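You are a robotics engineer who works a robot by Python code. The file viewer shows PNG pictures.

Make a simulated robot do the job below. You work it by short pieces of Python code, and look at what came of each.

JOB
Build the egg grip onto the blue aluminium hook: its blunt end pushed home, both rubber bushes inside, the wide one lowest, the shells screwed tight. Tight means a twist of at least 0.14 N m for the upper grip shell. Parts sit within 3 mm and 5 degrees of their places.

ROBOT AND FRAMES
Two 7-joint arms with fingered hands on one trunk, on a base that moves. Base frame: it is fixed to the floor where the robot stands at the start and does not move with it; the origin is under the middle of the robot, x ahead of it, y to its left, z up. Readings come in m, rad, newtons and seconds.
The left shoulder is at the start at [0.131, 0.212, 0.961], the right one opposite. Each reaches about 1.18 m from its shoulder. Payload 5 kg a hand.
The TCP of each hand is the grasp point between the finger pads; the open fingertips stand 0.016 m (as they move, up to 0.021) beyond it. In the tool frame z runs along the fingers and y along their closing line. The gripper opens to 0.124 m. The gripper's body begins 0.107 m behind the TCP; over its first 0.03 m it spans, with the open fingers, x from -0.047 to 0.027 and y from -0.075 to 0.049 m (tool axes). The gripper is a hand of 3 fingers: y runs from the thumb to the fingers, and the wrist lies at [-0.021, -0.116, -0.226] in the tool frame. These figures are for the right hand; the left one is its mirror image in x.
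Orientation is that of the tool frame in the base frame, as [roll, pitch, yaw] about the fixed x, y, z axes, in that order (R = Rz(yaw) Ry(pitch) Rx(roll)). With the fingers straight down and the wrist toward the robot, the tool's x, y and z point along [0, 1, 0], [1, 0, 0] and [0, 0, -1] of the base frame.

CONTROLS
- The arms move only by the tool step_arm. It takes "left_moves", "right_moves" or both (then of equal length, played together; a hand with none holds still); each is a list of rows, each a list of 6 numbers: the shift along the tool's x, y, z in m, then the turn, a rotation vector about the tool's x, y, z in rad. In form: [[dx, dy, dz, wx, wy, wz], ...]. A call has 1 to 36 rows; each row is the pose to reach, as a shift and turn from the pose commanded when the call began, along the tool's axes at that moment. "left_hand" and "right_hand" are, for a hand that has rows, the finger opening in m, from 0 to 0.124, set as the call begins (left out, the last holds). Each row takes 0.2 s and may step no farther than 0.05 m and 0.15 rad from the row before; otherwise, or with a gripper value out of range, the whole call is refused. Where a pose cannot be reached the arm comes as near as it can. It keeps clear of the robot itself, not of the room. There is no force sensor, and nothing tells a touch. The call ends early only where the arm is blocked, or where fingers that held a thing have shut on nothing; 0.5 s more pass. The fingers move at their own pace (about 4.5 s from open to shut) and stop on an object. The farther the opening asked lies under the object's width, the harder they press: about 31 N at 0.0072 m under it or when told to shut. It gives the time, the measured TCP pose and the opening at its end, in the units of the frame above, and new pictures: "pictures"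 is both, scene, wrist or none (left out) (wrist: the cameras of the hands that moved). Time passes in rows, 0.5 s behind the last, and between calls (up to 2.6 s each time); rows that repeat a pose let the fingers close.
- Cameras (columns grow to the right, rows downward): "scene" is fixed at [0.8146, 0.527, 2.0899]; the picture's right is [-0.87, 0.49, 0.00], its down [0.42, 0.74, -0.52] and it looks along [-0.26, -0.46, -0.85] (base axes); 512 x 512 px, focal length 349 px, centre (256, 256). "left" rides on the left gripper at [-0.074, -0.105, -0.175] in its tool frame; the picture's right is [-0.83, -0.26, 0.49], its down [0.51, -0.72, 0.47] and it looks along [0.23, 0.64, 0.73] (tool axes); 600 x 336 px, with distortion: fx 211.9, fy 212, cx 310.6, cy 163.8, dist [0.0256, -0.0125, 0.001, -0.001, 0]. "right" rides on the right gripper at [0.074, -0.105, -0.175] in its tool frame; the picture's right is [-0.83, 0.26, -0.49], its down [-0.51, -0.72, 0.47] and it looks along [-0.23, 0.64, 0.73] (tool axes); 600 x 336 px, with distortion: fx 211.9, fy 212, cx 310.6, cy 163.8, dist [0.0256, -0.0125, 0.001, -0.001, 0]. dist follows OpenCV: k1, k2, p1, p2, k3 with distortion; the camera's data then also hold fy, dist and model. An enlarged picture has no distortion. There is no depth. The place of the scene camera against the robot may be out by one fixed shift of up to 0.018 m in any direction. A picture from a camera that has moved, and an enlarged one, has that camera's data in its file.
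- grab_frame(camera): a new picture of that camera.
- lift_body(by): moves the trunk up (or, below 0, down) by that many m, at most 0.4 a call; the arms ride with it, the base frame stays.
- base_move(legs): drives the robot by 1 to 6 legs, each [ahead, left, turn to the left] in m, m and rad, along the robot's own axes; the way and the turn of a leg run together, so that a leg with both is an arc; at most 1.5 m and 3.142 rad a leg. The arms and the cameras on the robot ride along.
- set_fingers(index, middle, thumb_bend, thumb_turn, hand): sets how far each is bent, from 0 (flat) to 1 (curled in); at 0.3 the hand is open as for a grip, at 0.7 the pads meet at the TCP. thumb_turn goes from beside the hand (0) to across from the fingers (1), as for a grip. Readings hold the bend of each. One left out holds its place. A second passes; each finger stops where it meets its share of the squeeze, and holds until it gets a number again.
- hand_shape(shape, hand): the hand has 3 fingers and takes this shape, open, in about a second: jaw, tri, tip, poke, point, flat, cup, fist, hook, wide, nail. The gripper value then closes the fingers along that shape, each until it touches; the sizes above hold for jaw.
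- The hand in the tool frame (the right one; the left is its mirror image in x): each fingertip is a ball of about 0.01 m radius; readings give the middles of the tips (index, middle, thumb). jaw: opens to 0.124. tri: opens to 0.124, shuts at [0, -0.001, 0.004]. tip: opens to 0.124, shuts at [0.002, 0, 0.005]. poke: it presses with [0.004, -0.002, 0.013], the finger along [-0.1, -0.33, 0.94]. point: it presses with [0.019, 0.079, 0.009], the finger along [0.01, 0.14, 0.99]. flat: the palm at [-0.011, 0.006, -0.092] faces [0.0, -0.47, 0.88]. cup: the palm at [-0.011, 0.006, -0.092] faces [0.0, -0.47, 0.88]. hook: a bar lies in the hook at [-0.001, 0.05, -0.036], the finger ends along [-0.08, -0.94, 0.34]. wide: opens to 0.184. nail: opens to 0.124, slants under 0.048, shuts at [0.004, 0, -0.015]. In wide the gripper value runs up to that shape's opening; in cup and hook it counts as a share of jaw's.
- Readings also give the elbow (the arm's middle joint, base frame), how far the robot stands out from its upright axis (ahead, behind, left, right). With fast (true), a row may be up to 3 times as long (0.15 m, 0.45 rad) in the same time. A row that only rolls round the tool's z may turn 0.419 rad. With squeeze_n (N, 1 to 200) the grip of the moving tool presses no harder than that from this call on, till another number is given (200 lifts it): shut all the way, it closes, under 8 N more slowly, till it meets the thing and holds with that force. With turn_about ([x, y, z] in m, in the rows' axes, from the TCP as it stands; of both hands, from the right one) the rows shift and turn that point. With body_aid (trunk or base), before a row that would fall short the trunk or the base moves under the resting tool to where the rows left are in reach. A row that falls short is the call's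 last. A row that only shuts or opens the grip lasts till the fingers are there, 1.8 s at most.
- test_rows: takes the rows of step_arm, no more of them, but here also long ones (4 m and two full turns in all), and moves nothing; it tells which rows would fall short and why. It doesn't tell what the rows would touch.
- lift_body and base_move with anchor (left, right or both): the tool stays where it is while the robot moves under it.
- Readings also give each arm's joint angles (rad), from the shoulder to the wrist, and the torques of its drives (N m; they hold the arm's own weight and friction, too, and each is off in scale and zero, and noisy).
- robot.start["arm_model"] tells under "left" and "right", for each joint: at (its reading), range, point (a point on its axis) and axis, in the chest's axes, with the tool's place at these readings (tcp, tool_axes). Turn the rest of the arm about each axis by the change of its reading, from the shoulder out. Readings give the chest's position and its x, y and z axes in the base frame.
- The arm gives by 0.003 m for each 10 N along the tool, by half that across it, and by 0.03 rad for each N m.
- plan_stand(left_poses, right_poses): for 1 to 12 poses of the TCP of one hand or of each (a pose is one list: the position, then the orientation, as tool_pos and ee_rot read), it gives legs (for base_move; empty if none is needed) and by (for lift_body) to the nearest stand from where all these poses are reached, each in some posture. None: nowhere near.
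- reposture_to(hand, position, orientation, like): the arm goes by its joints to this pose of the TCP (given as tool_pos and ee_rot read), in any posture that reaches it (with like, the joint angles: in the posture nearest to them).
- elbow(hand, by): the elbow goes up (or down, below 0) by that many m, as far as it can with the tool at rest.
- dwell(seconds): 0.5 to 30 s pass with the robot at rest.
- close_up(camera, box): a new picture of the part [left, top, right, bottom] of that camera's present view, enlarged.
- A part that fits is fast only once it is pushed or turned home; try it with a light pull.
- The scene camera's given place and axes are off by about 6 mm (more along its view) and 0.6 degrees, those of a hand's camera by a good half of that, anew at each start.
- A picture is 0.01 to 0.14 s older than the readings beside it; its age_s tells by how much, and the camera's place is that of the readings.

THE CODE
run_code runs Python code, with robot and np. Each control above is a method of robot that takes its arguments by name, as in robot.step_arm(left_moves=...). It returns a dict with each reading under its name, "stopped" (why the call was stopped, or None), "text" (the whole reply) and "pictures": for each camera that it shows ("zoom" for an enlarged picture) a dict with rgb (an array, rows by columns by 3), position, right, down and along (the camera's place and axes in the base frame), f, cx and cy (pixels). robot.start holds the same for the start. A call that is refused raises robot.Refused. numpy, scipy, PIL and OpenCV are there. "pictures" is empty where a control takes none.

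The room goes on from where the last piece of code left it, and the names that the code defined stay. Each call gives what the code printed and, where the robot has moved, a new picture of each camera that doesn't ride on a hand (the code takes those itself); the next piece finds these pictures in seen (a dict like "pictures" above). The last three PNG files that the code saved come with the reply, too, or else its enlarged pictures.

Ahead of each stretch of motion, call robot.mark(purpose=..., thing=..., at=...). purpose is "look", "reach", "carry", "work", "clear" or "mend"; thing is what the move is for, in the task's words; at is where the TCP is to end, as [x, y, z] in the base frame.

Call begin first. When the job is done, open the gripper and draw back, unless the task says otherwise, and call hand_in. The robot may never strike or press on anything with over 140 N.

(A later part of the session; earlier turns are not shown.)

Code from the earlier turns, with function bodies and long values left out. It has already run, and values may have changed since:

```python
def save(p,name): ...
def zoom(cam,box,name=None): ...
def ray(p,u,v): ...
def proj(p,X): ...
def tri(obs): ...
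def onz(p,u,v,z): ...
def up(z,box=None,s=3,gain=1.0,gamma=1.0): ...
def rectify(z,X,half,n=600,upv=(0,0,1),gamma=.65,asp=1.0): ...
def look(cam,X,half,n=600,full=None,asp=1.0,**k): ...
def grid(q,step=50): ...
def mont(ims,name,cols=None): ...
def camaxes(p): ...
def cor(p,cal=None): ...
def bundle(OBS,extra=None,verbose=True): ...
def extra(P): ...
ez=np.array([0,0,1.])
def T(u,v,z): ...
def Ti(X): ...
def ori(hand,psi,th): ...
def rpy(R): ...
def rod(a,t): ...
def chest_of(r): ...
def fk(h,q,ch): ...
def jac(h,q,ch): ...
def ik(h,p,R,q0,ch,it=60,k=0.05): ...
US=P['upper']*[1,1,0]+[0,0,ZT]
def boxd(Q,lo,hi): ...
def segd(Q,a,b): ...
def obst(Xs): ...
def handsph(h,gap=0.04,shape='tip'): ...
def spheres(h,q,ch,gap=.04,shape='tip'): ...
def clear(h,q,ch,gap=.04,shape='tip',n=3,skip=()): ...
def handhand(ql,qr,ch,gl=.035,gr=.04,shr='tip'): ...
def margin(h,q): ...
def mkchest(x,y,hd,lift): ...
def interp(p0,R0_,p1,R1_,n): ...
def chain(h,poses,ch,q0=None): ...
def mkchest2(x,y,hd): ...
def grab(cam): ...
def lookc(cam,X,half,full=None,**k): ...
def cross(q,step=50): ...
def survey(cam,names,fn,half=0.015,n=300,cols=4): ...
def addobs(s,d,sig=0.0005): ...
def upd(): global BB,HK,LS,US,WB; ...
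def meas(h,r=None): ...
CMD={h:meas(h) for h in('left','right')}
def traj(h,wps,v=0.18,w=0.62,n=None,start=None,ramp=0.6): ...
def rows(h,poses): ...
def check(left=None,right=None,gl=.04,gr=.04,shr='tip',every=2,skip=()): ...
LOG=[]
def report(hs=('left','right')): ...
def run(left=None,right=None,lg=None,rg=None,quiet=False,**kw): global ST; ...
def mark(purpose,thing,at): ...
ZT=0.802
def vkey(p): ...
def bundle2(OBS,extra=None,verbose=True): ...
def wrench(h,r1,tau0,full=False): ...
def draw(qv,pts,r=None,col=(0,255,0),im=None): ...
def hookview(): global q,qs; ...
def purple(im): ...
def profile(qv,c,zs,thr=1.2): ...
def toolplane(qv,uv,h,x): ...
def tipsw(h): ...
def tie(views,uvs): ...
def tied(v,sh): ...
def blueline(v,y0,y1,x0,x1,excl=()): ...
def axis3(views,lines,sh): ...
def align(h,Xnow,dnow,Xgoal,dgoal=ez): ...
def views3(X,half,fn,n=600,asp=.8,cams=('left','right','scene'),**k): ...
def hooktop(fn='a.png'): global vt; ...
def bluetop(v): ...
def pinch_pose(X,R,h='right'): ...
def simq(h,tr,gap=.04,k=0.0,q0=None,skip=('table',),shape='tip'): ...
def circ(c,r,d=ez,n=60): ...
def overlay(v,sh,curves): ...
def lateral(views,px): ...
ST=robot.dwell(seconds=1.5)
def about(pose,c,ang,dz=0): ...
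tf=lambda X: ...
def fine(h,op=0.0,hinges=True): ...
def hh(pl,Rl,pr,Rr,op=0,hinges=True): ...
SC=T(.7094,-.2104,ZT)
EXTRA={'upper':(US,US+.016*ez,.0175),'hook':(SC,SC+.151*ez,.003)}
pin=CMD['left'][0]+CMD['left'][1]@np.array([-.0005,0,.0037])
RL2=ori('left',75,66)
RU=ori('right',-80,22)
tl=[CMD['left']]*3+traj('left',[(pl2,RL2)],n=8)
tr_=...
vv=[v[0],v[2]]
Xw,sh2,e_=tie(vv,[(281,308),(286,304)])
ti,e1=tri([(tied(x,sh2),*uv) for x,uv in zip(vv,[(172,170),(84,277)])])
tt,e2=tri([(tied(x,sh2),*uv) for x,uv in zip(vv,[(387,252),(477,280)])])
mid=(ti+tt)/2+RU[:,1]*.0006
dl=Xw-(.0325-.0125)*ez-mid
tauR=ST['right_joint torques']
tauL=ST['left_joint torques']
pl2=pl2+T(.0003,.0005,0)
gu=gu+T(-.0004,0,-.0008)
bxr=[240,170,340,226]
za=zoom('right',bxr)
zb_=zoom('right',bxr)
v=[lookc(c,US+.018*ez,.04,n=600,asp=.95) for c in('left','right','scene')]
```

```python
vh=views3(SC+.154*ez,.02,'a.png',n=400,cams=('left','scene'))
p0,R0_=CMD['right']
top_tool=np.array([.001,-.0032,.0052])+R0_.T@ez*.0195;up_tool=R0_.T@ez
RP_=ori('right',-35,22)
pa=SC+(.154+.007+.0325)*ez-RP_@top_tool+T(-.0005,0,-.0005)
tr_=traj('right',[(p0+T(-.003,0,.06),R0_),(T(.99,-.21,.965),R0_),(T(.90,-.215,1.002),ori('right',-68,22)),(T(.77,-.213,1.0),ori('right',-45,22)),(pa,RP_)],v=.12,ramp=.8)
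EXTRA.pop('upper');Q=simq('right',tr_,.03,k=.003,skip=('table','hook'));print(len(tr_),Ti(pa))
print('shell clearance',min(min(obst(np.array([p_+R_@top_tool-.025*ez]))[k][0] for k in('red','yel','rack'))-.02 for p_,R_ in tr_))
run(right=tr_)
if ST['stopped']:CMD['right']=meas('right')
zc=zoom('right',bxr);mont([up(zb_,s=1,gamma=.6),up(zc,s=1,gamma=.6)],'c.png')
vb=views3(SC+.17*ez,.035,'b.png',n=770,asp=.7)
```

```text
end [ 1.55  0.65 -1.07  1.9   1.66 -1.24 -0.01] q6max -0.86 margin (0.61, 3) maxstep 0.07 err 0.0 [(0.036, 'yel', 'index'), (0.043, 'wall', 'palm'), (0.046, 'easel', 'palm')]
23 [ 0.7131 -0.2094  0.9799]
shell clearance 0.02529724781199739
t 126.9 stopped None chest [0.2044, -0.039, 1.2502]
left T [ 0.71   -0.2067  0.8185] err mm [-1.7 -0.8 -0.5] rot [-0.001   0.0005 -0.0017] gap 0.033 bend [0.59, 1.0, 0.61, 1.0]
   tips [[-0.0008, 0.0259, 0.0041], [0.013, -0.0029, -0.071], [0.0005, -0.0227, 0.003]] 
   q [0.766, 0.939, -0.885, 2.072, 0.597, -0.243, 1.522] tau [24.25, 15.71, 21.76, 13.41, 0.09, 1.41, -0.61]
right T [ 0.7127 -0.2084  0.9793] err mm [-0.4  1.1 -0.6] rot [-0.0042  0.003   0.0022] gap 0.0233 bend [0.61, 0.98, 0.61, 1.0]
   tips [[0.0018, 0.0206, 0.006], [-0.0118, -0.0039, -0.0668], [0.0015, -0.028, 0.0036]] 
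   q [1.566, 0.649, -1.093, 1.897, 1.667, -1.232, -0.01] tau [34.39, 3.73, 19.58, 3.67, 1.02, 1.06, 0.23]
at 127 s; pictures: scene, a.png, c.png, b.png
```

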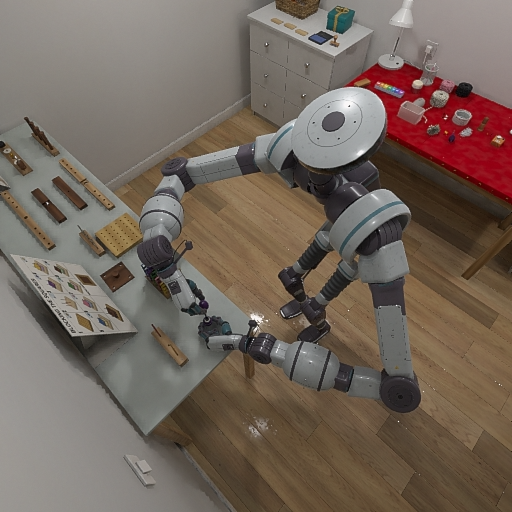

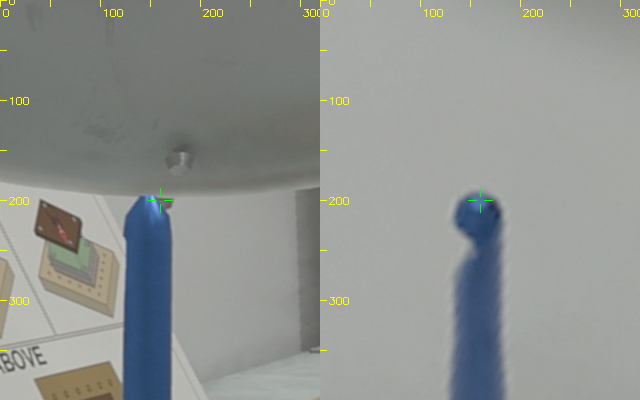

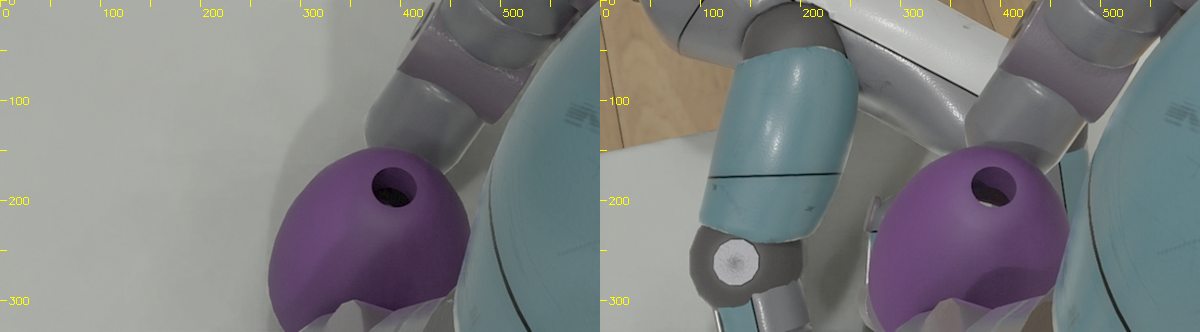

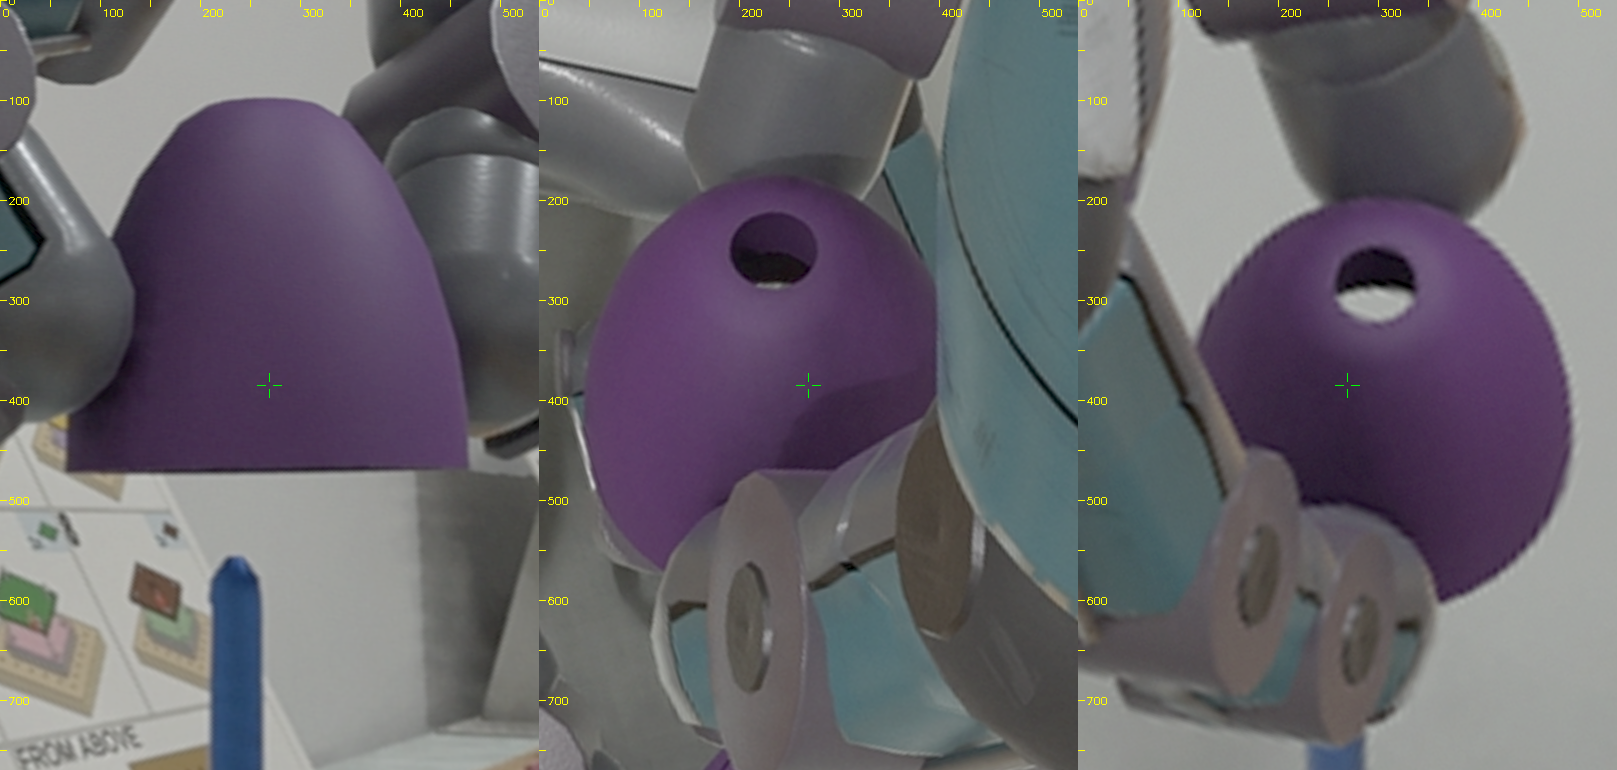

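```python
vv=[vb[0],vb[2]]
HT,sh,e_=tie([vb[0],vh[1]],[(236,557),(158,204)]);print('hook top',Ti(HT),e_,proj(tied(vb[2],sh),HT))
bt,e1=tri([(tied(x,sh),*uv) for x,uv in zip(vv,[(264,103),(299,284)])]);bb,e2=tri([(tied(x,sh),*uv) for x,uv in zip(vv,[(268,470),(302,425)])])
print(Ti(bt-HT),e1,Ti(bb-HT),e2,Ti(lateral(vv,[264-236,299-267])))
p0,R0_=CMD['right'];d=(HT-bt)*[1,1,0]
pa=p0+d+(HT[2]+.009-bt[2])*ez
run(right=traj('right',[(pa+.015*ez,R0_),(pa,R0_)],n=6))
if ST['stopped']:CMD['right']=meas('right')
vb=views3(SC+.148*ez,.03,'b.png',n=750,asp=.7)
print([proj(tied(x,sh),HT) for x in (vb[0],vb[2])])
```

```text
hook top [ 0.711  -0.2091  0.9568] [0.0012 0.0012] [267.9263 463.1386]
[-0.0029  0.0019  0.0405] [0.0008 0.0008] [-0.0033  0.0009  0.0077] [0.0003 0.0003] [-0.003   0.0006  0.    ]
t 128.3 stopped None chest [0.2044, -0.0392, 1.2502]
left T [ 0.71   -0.2069  0.8186] err mm [-1.8 -1.  -0.4] rot [-0.001   0.0005 -0.0017] gap 0.033 bend [0.59, 1.0, 0.61, 1.0]
   tips [[-0.0008, 0.0259, 0.0041], [0.013, -0.0029, -0.071], [0.0005, -0.0227, 0.003]] 
   q [0.766, 0.939, -0.885, 2.072, 0.597, -0.243, 1.522] tau [25.21, 16.55, 21.24, 13.21, 0.08, 1.53, -0.48]
right T [ 0.717  -0.2113  0.947 ] err mm [ 1.   0.  -1.4] rot [-0.0057  0.0041  0.002 ] gap 0.0233 bend [0.61, 0.98, 0.61, 1.0]
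   tips [[0.0018, 0.0206, 0.006], [-0.0127, -0.0037, -0.0651], [0.0015, -0.028, 0.0036]] 
   q [1.525, 0.646, -1.105, 1.874, 1.642, -1.211, -0.051] tau [34.31, 4.8, 19.6, 4.57, 0.97, 1.25, 0.26]
[array([223.7018, 294.662 ]), array([259.729 , 348.5779])]
at 128 s; pictures: scene, b.png
```

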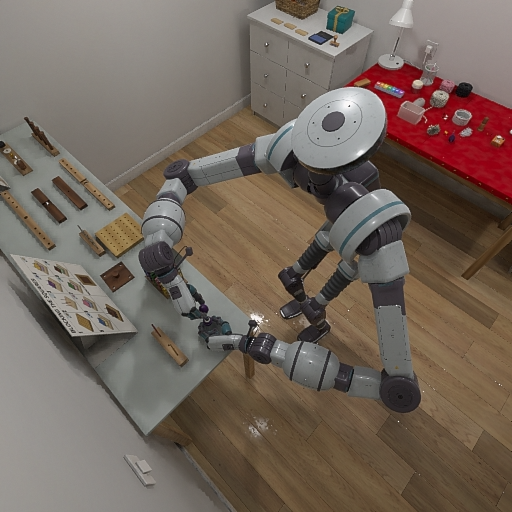

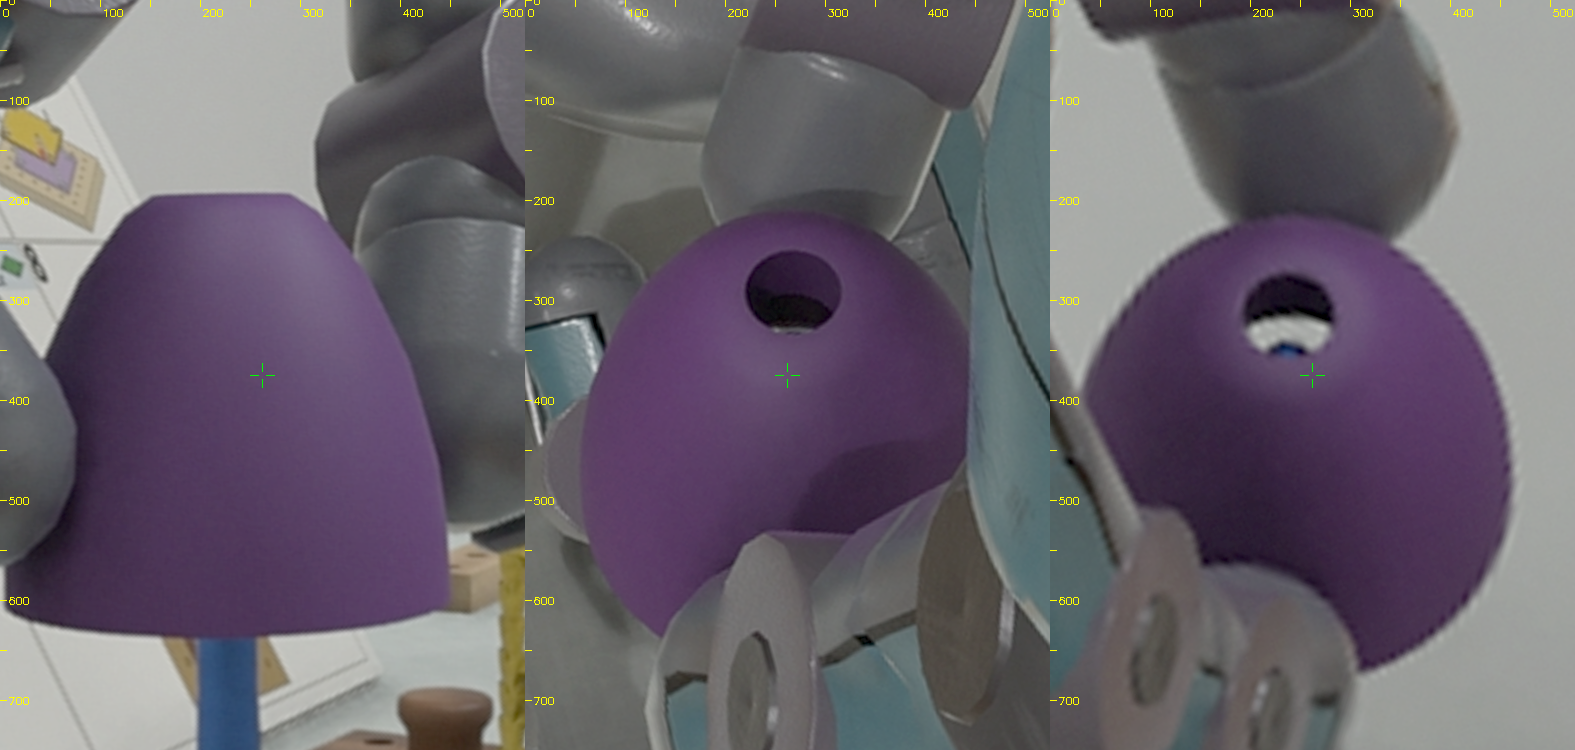

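```python
d=lateral([vb[0],vb[2]],[1,-21]);print(Ti(d))
p0,R0_=CMD['right'];tauR=np.mean([l[1]['right_joint torques'] for l in LOG[-2:]],0)
run(right=[(p0-d*f-z*ez,R0_) for f,z in((.3,.001),(.6,.003),(.8,.006),(.8,.01),(.8,.015),(.8,.02))])
if ST['stopped']:CMD['right']=meas('right')
print(wrench('right',ST,tauR))
vb=views3(SC+.135*ez,.03,'b.png',n=750,asp=.7)
print([proj(tied(x,sh),HT) for x in (vb[0],vb[2])])
```

```text
[ 0.0009 -0.0021  0.    ]
t 129.9 stopped None chest [0.2045, -0.0392, 1.2502]
left T [ 0.7101 -0.2069  0.8186] err mm [-1.7 -1.  -0.4] rot [-0.001   0.0005 -0.0017] gap 0.033 bend [0.59, 1.0, 0.61, 1.0]
   tips [[-0.0008, 0.0259, 0.0041], [0.013, -0.0029, -0.071], [0.0005, -0.0227, 0.003]] 
   q [0.766, 0.939, -0.885, 2.072, 0.597, -0.243, 1.522] tau [25.65, 16.72, 20.25, 12.51, 0.03, 1.52, -0.56]
right T [ 0.7156 -0.2108  0.9295] err mm [ 0.3 -1.1  1.1] rot [-0.0037  0.0038  0.0022] gap 0.0233 bend [0.61, 0.98, 0.61, 1.0]
   tips [[0.0018, 0.0206, 0.006], [-0.0127, -0.0037, -0.0651], [0.0015, -0.028, 0.0036]] 
   q [1.501, 0.646, -1.114, 1.866, 1.625, -1.196, -0.068] tau [32.17, 4.96, 18.97, 5.15, 0.85, 1.22, 0.16]
(array([ 0.0571,  1.2131, -1.9399]), array([0.517 , 0.7721, 0.828 ]))
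[array([222.6832, 130.7433]), array([259.1338, 280.4951])]
at 130 s; pictures: scene, b.png
```

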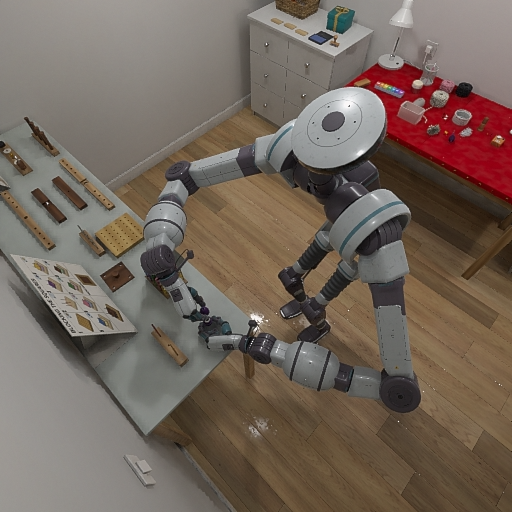

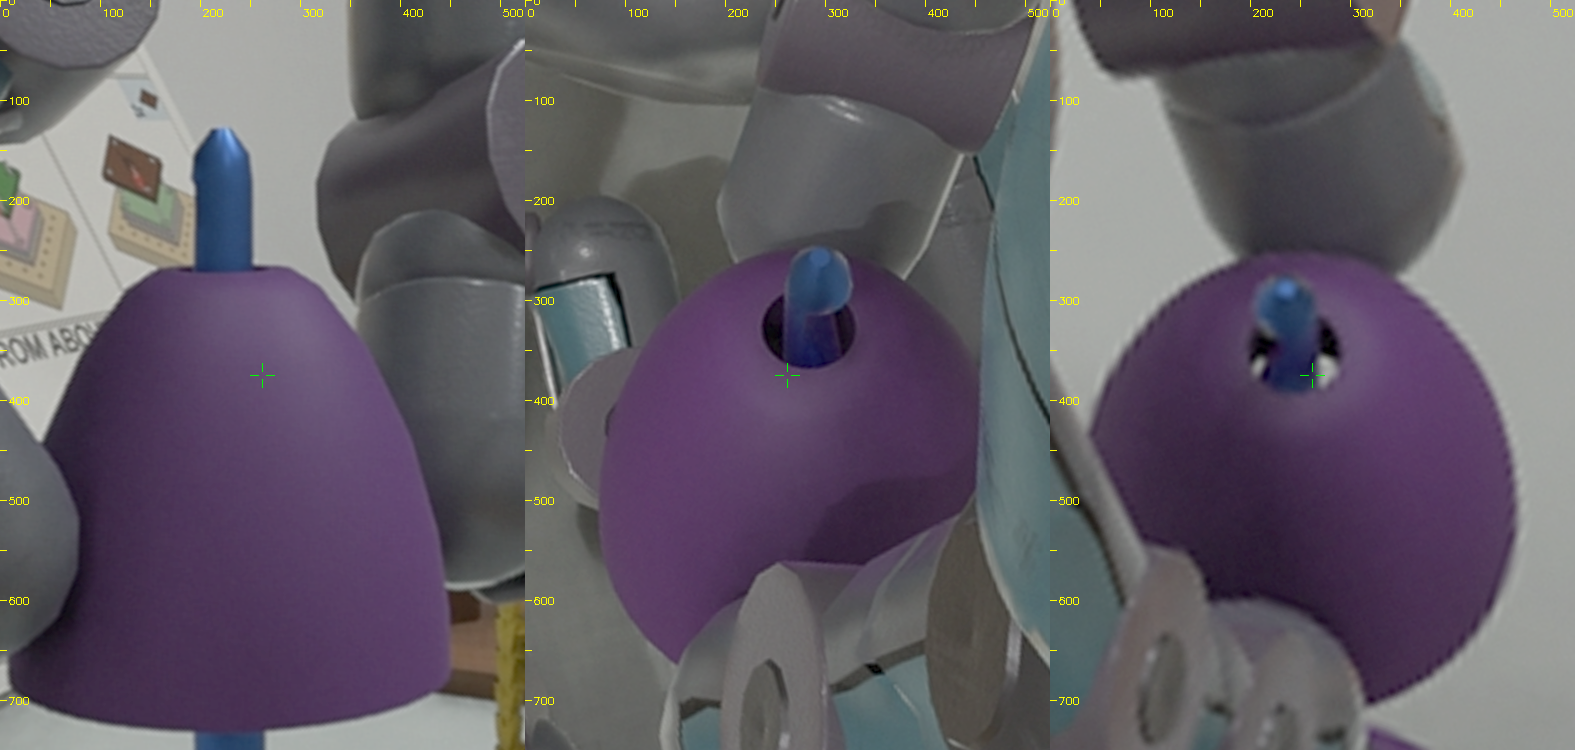

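```python
HT,sh,e_=tie(vb,[(222,129),(295,259),(235,290)]);print('hook top',Ti(HT),e_)
bt,e1=tri([(tied(x,sh),*uv) for x,uv in zip(vb,[(224,268),(284,328),(244,350)])]);print('hole',Ti(bt),e1)
p0,R0_=CMD['right'];print('hole in cmd frame',Ti(p0+R0_@top_tool))
vw=views3(SC+.04*ez,.035,'a.png',n=560,asp=.9)
print([proj(tied(x,sh),HT*[1,1,0]+.85*ez) for x in vw])
pL,RLm=CMD['left'][0]+T(-.001,-.0005,-.0004),CMD['left'][1]
psis=np.arange(30,-151,-10);print('psi  ',' '.join('%4d'%r for r in psis))
for hr in(.039,.042,.045,.048):
    for hing in(True,False):
        print(hr,'H' if hing else '-',' '.join('%4d'%round(1000*min(hh(pL,RLm,pinch_pose(SC+hr*ez,ori('right',p_,22)),ori('right',p_,22),op,hing)[0] for op in(-.001,.003))) for p_ in psis))
```

```text
hook top [ 0.712  -0.2108  0.9557] [0.0013 0.0013 0.0005]
hole [ 0.7115 -0.2102  0.9448] [0.0001 0.0001 0.0001]
hole in cmd frame [ 0.7111 -0.2106  0.9435]
[array([226.0399, 214.31  ]), array([271.0781, 260.5917]), array([234.8462, 263.5491])]
psi     30   20   10    0  -10  -20  -30  -40  -50  -60  -70  -80  -90 -100 -110 -120 -130 -140 -150
0.039 H   -5   -2    3    8    8    9   10    4    2    1   -3   -4   -4   -2   -2   -4   -4   -5   -5
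0.039 -   -2    0    4    8   12   11   11   11    6    2   -1   -2   -3   -2   -2   -4   -4   -3    0
0.042 H   -3   -1    4    8   10   11   11    5    3    2   -1   -2   -2   -2    0   -3   -2   -3   -3
0.042 -    1    2    6   10   13   13   13   12    7    3    1    0    0    1    1   -1   -2   -1    2
0.045 H    0   -1    4    8   11   13   12    7    6    4    0   -1   -1    0    2    0   -2   -2    0
0.045 -    3    5    7   11   15   15   15   13    9    5    3    2    2    4    4    2    1    1    4
0.048 H    1    1    5    9   13   15   14    9    8    6    3    1    2    3    5    3    0   -1    1
0.048 -    6    7    9   13   17   17   17   15   10    7    5    5    5    6    7    5    3    4    6
at 130 s; pictures: a.png
```

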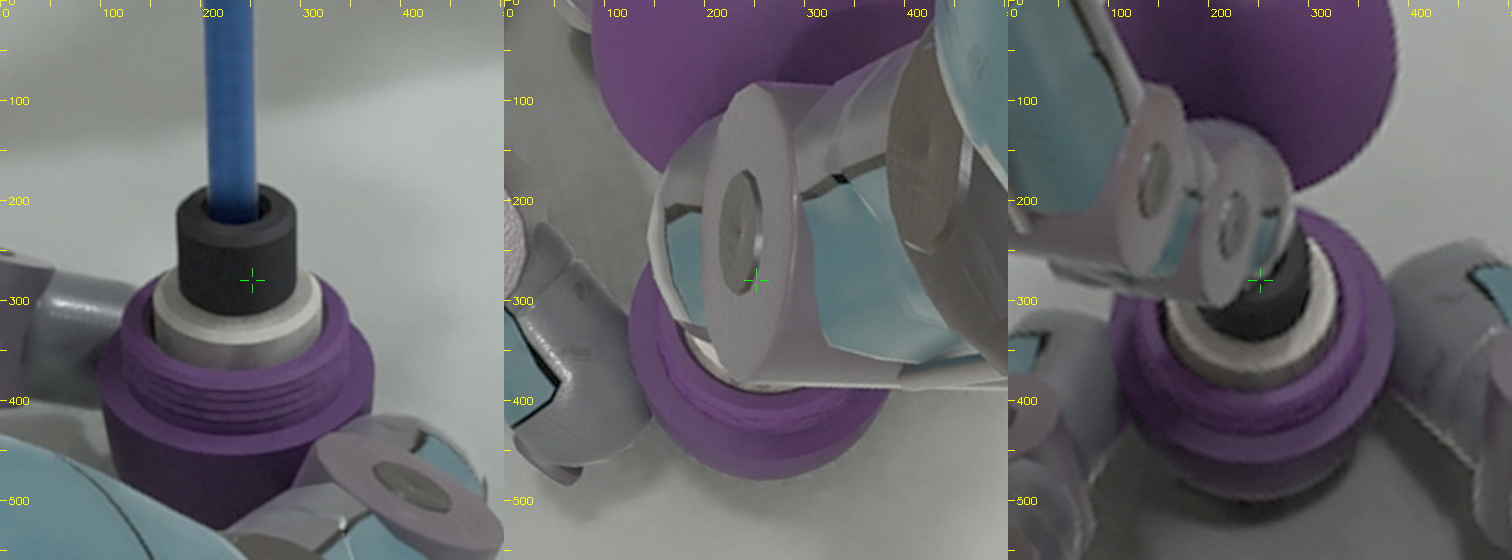

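```python
AX=T(.7100,-.2109,0)
st=CMD['right'];c0=st[0]+st[1]@top_tool;n=12
ss=(1-np.cos(np.pi*np.arange(1,n+1)/n))/2
tr_=[]
for s in ss:
    p_,R_=about(st,c0,np.radians(50)*s,-.0743*s);tr_.append((p_+(AX-c0)*[1,1,0]*s,R_))
Q=simq('right',tr_,.03,k=.003,skip=('table','hook'));print(min(hh(pL,RLm,*x) for x in tr_))
run(right=tr_)
if ST['stopped']:CMD['right']=meas('right')
SC=T(.7104,-.2106,ZT)
vw=views3(SC+.04*ez,.035,'a.png',n=700,asp=.75)
vs=views3(SC+.09*ez,.11,'b.png',n=700,asp=.75)
```

```text
end [ 1.54  0.39 -1.23  1.5   1.84 -1.63 -0.92] q6max -1.19 margin (0.37, 5) maxstep 0.11 err 0.0 [(0.048, 'red', 'fore0.00'), (0.058, 'yel', 'palm')]
(np.float64(0.0045254104940037065), 'th hinge', 'idx nail')
t 132.6 stopped None chest [0.204, -0.0391, 1.2521]
left T [ 0.7099 -0.2067  0.8187] err mm [-1.8 -0.8 -0.3] rot [-0.001   0.0005 -0.0017] gap 0.0325 bend [0.59, 1.0, 0.61, 1.0]
   tips [[-0.0008, 0.0259, 0.0041], [0.013, -0.0029, -0.071], [0.0005, -0.0227, 0.003]] 
   q [0.764, 0.937, -0.887, 2.07, 0.597, -0.241, 1.522] tau [25.64, 16.93, 21.77, 13.06, 0.12, 1.39, -0.53]
right T [ 0.7141 -0.2062  0.8543] err mm [2.2 0.9 0.2] rot [-0.0053 -0.0003  0.0018] gap 0.0233 bend [0.62, 0.97, 0.61, 1.0]
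   tips [[0.0027, 0.0207, 0.0045], [-0.0127, -0.0037, -0.0651], [0.0015, -0.028, 0.0036]] 
   q [1.545, 0.389, -1.239, 1.492, 1.84, -1.634, -0.923] tau [36.77, 0.54, 18.05, 6.19, 1.45, -0.07, 0.35]
at 133 s; pictures: scene, a.png, b.png
```

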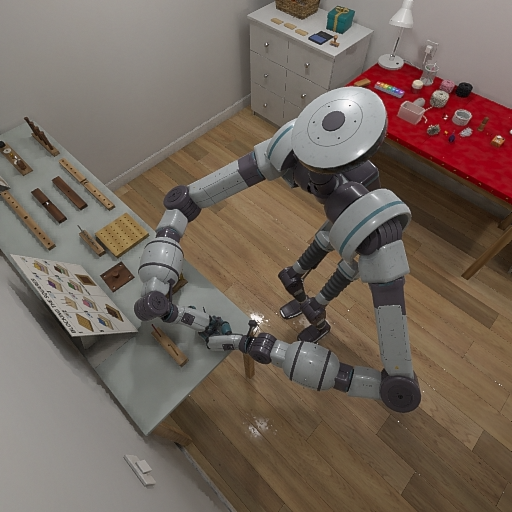

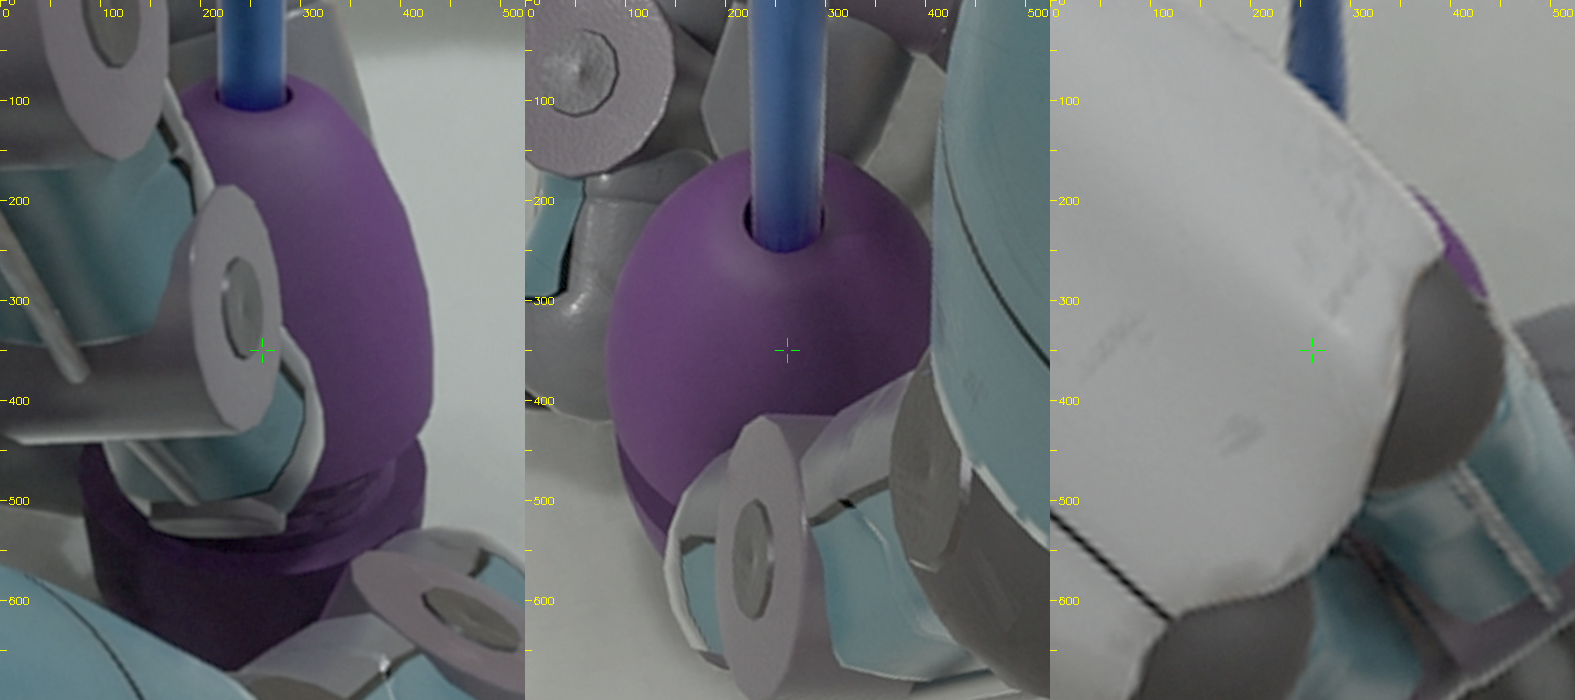

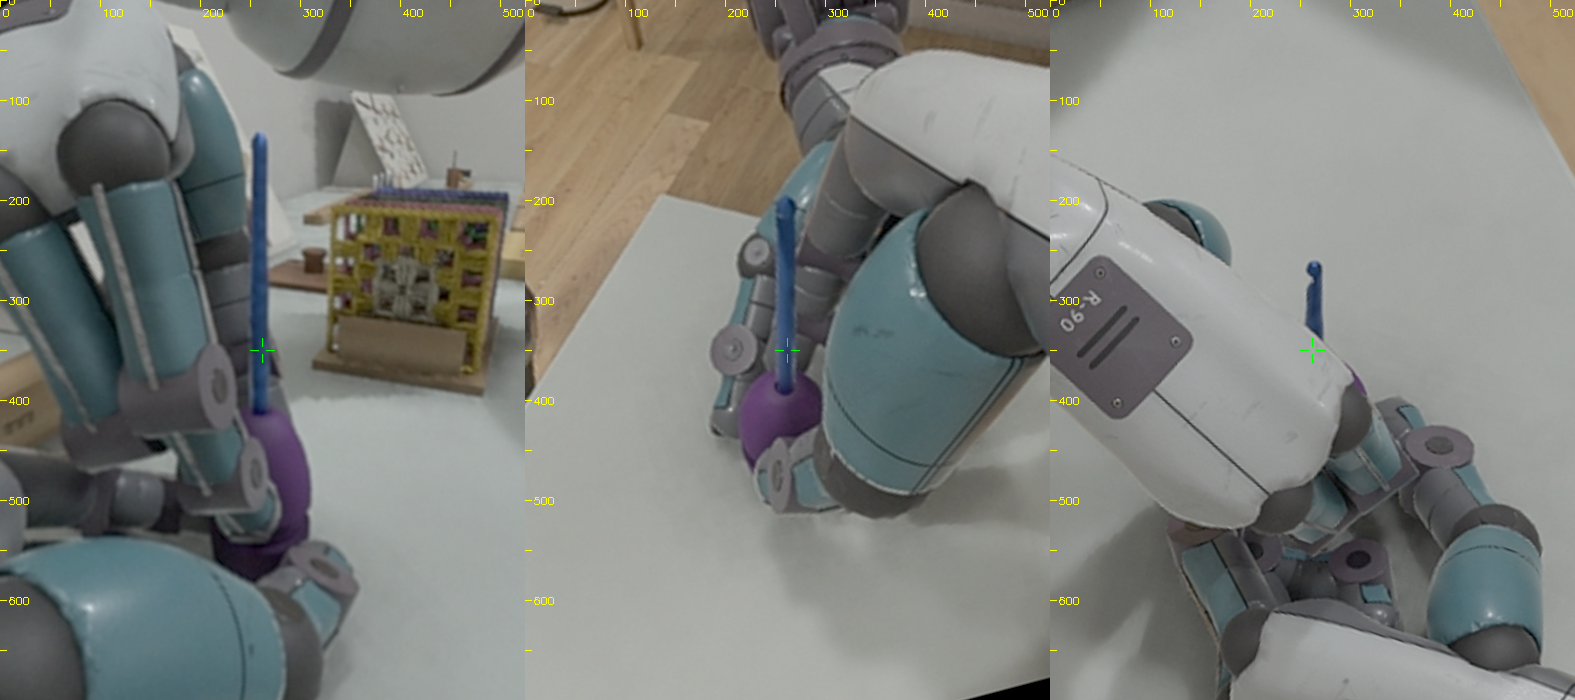

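```python
mark('work','upper grip shell',CMD['right'][0]-.011*ez)
p0,R0_=CMD['right'];tauR=ST['right_joint torques'];tauR15=np.array(tauR);tauL=np.mean([l[1]['left_joint torques'] for l in LOG[-5:]],0)
run(right=[(p0-z*ez,R0_) for z in(.0015,.0035,.0055,.007)])
if ST['stopped']:CMD['right']=meas('right')
print(wrench('right',ST,tauR),wrench('left',ST,tauL))
def seam(fn='a.png'):
    global vw
    vw=[lookc('left',SC+.04*ez,.035,n=700,asp=.7,gamma=.5),lookc('right',SC+.04*ez,.035,n=700,asp=.7,gamma=.5),lookc('scene',SC+.075*ez,.06,n=700,asp=.9,gamma=.5)]
    mont([cross(x) for x in vw],fn)
seam()
```

```text
t 133.7 stopped None chest [0.2039, -0.0393, 1.2522]
left T [ 0.7098 -0.2067  0.8188] err mm [-1.9 -0.8 -0.2] rot [-0.001   0.0005 -0.0017] gap 0.0325 bend [0.59, 1.0, 0.61, 1.0]
   tips [[-0.0026, 0.0263, 0.004], [0.013, -0.0029, -0.071], [0.0, -0.0242, 0.0036]] 
   q [0.764, 0.937, -0.887, 2.07, 0.597, -0.241, 1.522] tau [24.63, 15.25, 19.71, 11.29, 0.19, 1.45, -0.43]
right T [ 0.7126 -0.208   0.8485] err mm [ 0.6 -1.   1.4] rot [-0.0064  0.0004  0.0011] gap 0.0239 bend [0.62, 0.97, 0.61, 1.0]
   tips [[0.0027, 0.0207, 0.0045], [-0.0127, -0.0037, -0.0651], [-0.0006, -0.0271, 0.0046]] 
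   q [1.538, 0.389, -1.241, 1.487, 1.833, -1.63, -0.929] tau [35.17, 0.97, 17.38, 4.64, 1.06, -0.11, 0.2]
(array([ 0.2635, -0.6245, -2.3989]), array([0.6281, 0.583 , 0.7838])) (array([ 1.4763, -4.1576, -2.1824]), array([1.1638, 2.2996, 0.8271]))
at 134 s; pictures: scene, a.png
```

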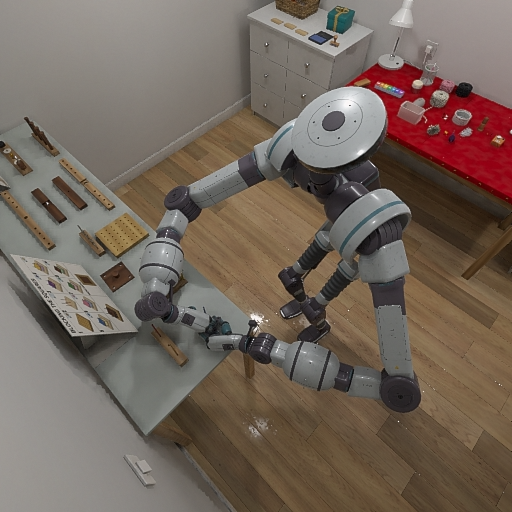

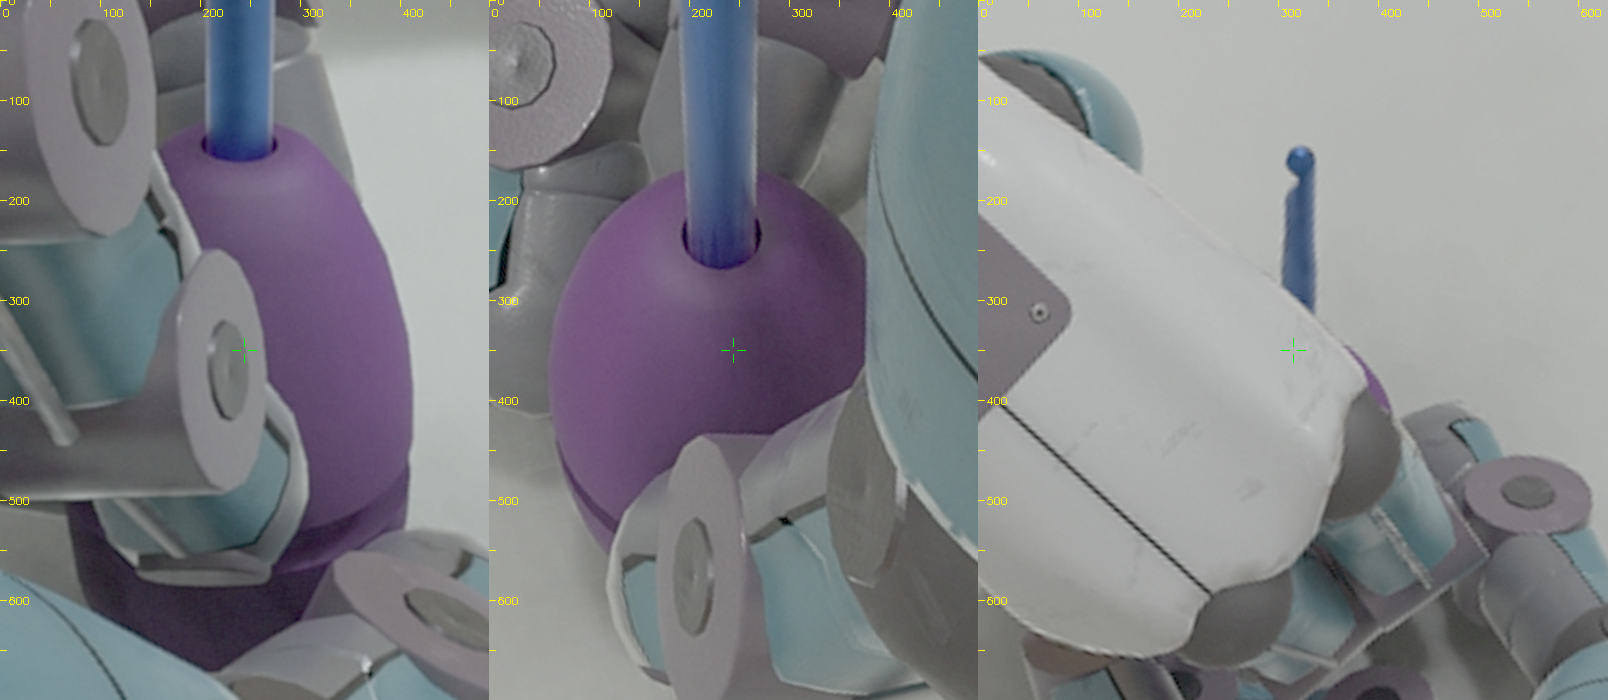

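```python
def stroke(st,deg,dz,c=None,wmax=.135):
    a=abs(np.radians(deg));n=max(2,int(np.ceil(a/wmax))+1)
    v_=np.ones(n);v_[0]=v_[-1]=.5;ss=np.cumsum(v_)/v_.sum()
    return [about(st,AX if c is None else c,np.radians(deg)*s,dz*s) for s in ss]
PSI=15
run(right=stroke(CMD['right'],-75,-.0012));PSI-=75
if ST['stopped']:CMD['right']=meas('right')
print(wrench('left',ST,tauL));seam()
```

```text
t 136.2 stopped None chest [0.2038, -0.0392, 1.2519]
left T [ 0.7099 -0.2065  0.8187] err mm [-1.9 -0.6 -0.3] rot [-0.001   0.0005 -0.0017] gap 0.0324 bend [0.59, 1.0, 0.61, 1.0]
   tips [[-0.0026, 0.0263, 0.004], [0.013, -0.0029, -0.071], [0.0, -0.0242, 0.0036]] 
   q [0.768, 0.939, -0.89, 2.07, 0.599, -0.241, 1.522] tau [23.2, 16.27, 22.1, 14.17, 0.13, 1.48, -0.49]
right T [ 0.7147 -0.2129  0.8477] err mm [ 0.5 -1.1  1.8] rot [0.0031 0.0046 0.0035] gap 0.0229 bend [0.61, 1.0, 0.61, 1.0]
   tips [[0.002, 0.0212, 0.0057], [-0.0132, -0.0031, -0.0705], [0.0014, -0.0275, 0.0036]] 
   q [1.342, 0.726, -1.147, 1.99, 1.201, -0.974, 0.414] tau [27.37, 7.18, 15.11, 5.27, 0.28, 0.96, 0.21]
(array([-1.5975,  2.6733,  1.2214]), array([1.1631, 2.2984, 0.8288]))
at 136 s; pictures: scene, a.png
```

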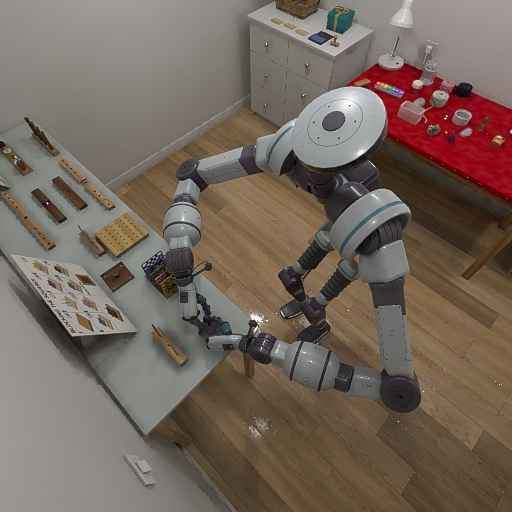

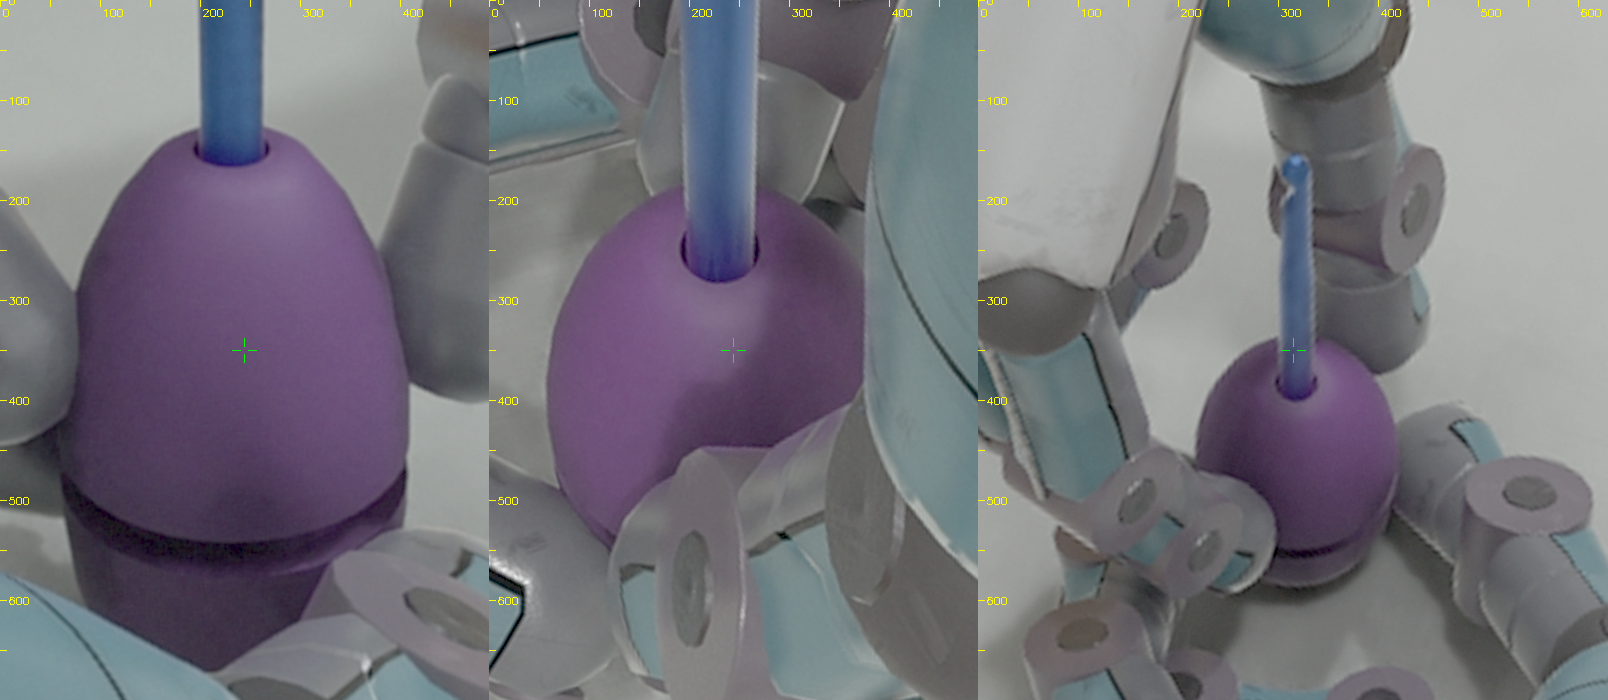

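```python
def gapview():
    z=zoom('left',[296,182,346,210]);z['cam']='left';return z
def gapimg():
    q=lookc('left',SC+.03*ez,.022,n=600,gamma=.45);return q
G=[gapimg()]
def hp(psi,h,th=22):
    R=ori('right',psi,th);return AX+(ZT+h)*ez-R@np.array([.001,-.0012,.0047]),R
def wind(psi0,h0,psi1,h1,wmax=.14,lift=0.):
    a=abs(np.radians(psi1-psi0));n=max(2,int(np.ceil(a/wmax))+1)
    v_=np.ones(n);v_[0]=v_[-1]=.5;ss=np.cumsum(v_)/v_.sum()
    return [hp(psi0+(psi1-psi0)*s,h0+(h1-h0)*s+lift*min(1,4*s,4*(1-s))) for s in ss]
tr_=[CMD['right']]+wind(-60,.042,18,.0475)
run(right=tr_,rg=.036);PSI=18
if ST['stopped']:CMD['right']=meas('right')
tau18=np.array(ST['right_joint torques'])
seam();G.append(gapimg());mont(G[-2:],'b.png')
print(robot.test_rows(right_moves=rows('right',wind(18,.0475,-132,.0465)))['text'])
```

```text
t 139.9 stopped None chest [0.2035, -0.0402, 1.2503]
left T [ 0.7102 -0.2067  0.8187] err mm [-1.5 -0.8 -0.3] rot [-0.001   0.0005 -0.0017] gap 0.0324 bend [0.59, 1.0, 0.61, 1.0]
   tips [[-0.0026, 0.0263, 0.004], [0.013, -0.0029, -0.071], [0.0, -0.0242, 0.0036]] 
   q [0.768, 0.939, -0.885, 2.072, 0.597, -0.243, 1.522] tau [24.53, 16.57, 21.58, 12.18, 0.18, 1.54, -0.33]
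right T [ 0.713  -0.208   0.8522] err mm [ 0.8  0.9 -1.3] rot [ 0.002  -0.0014  0.0047] gap 0.0391 bend [0.57, 0.93, 0.57, 1.0]
   tips [[0.0009, 0.0277, 0.0053], [-0.0129, -0.0038, -0.0567], [0.0008, -0.0289, 0.0033]] 
   q [1.56, 0.382, -1.257, 1.48, 1.857, -1.653, -0.97] tau [36.84, 0.35, 18.11, 5.42, 1.44, -0.09, 0.23]
every row is in reach
right fingertips at the last pose, as now bent (base frame): [[0.767, -0.019, 0.848], [0.723, -0.038, 0.901], [0.716, 0.005, 0.85]]
at 140 s; pictures: scene, a.png, b.png
```

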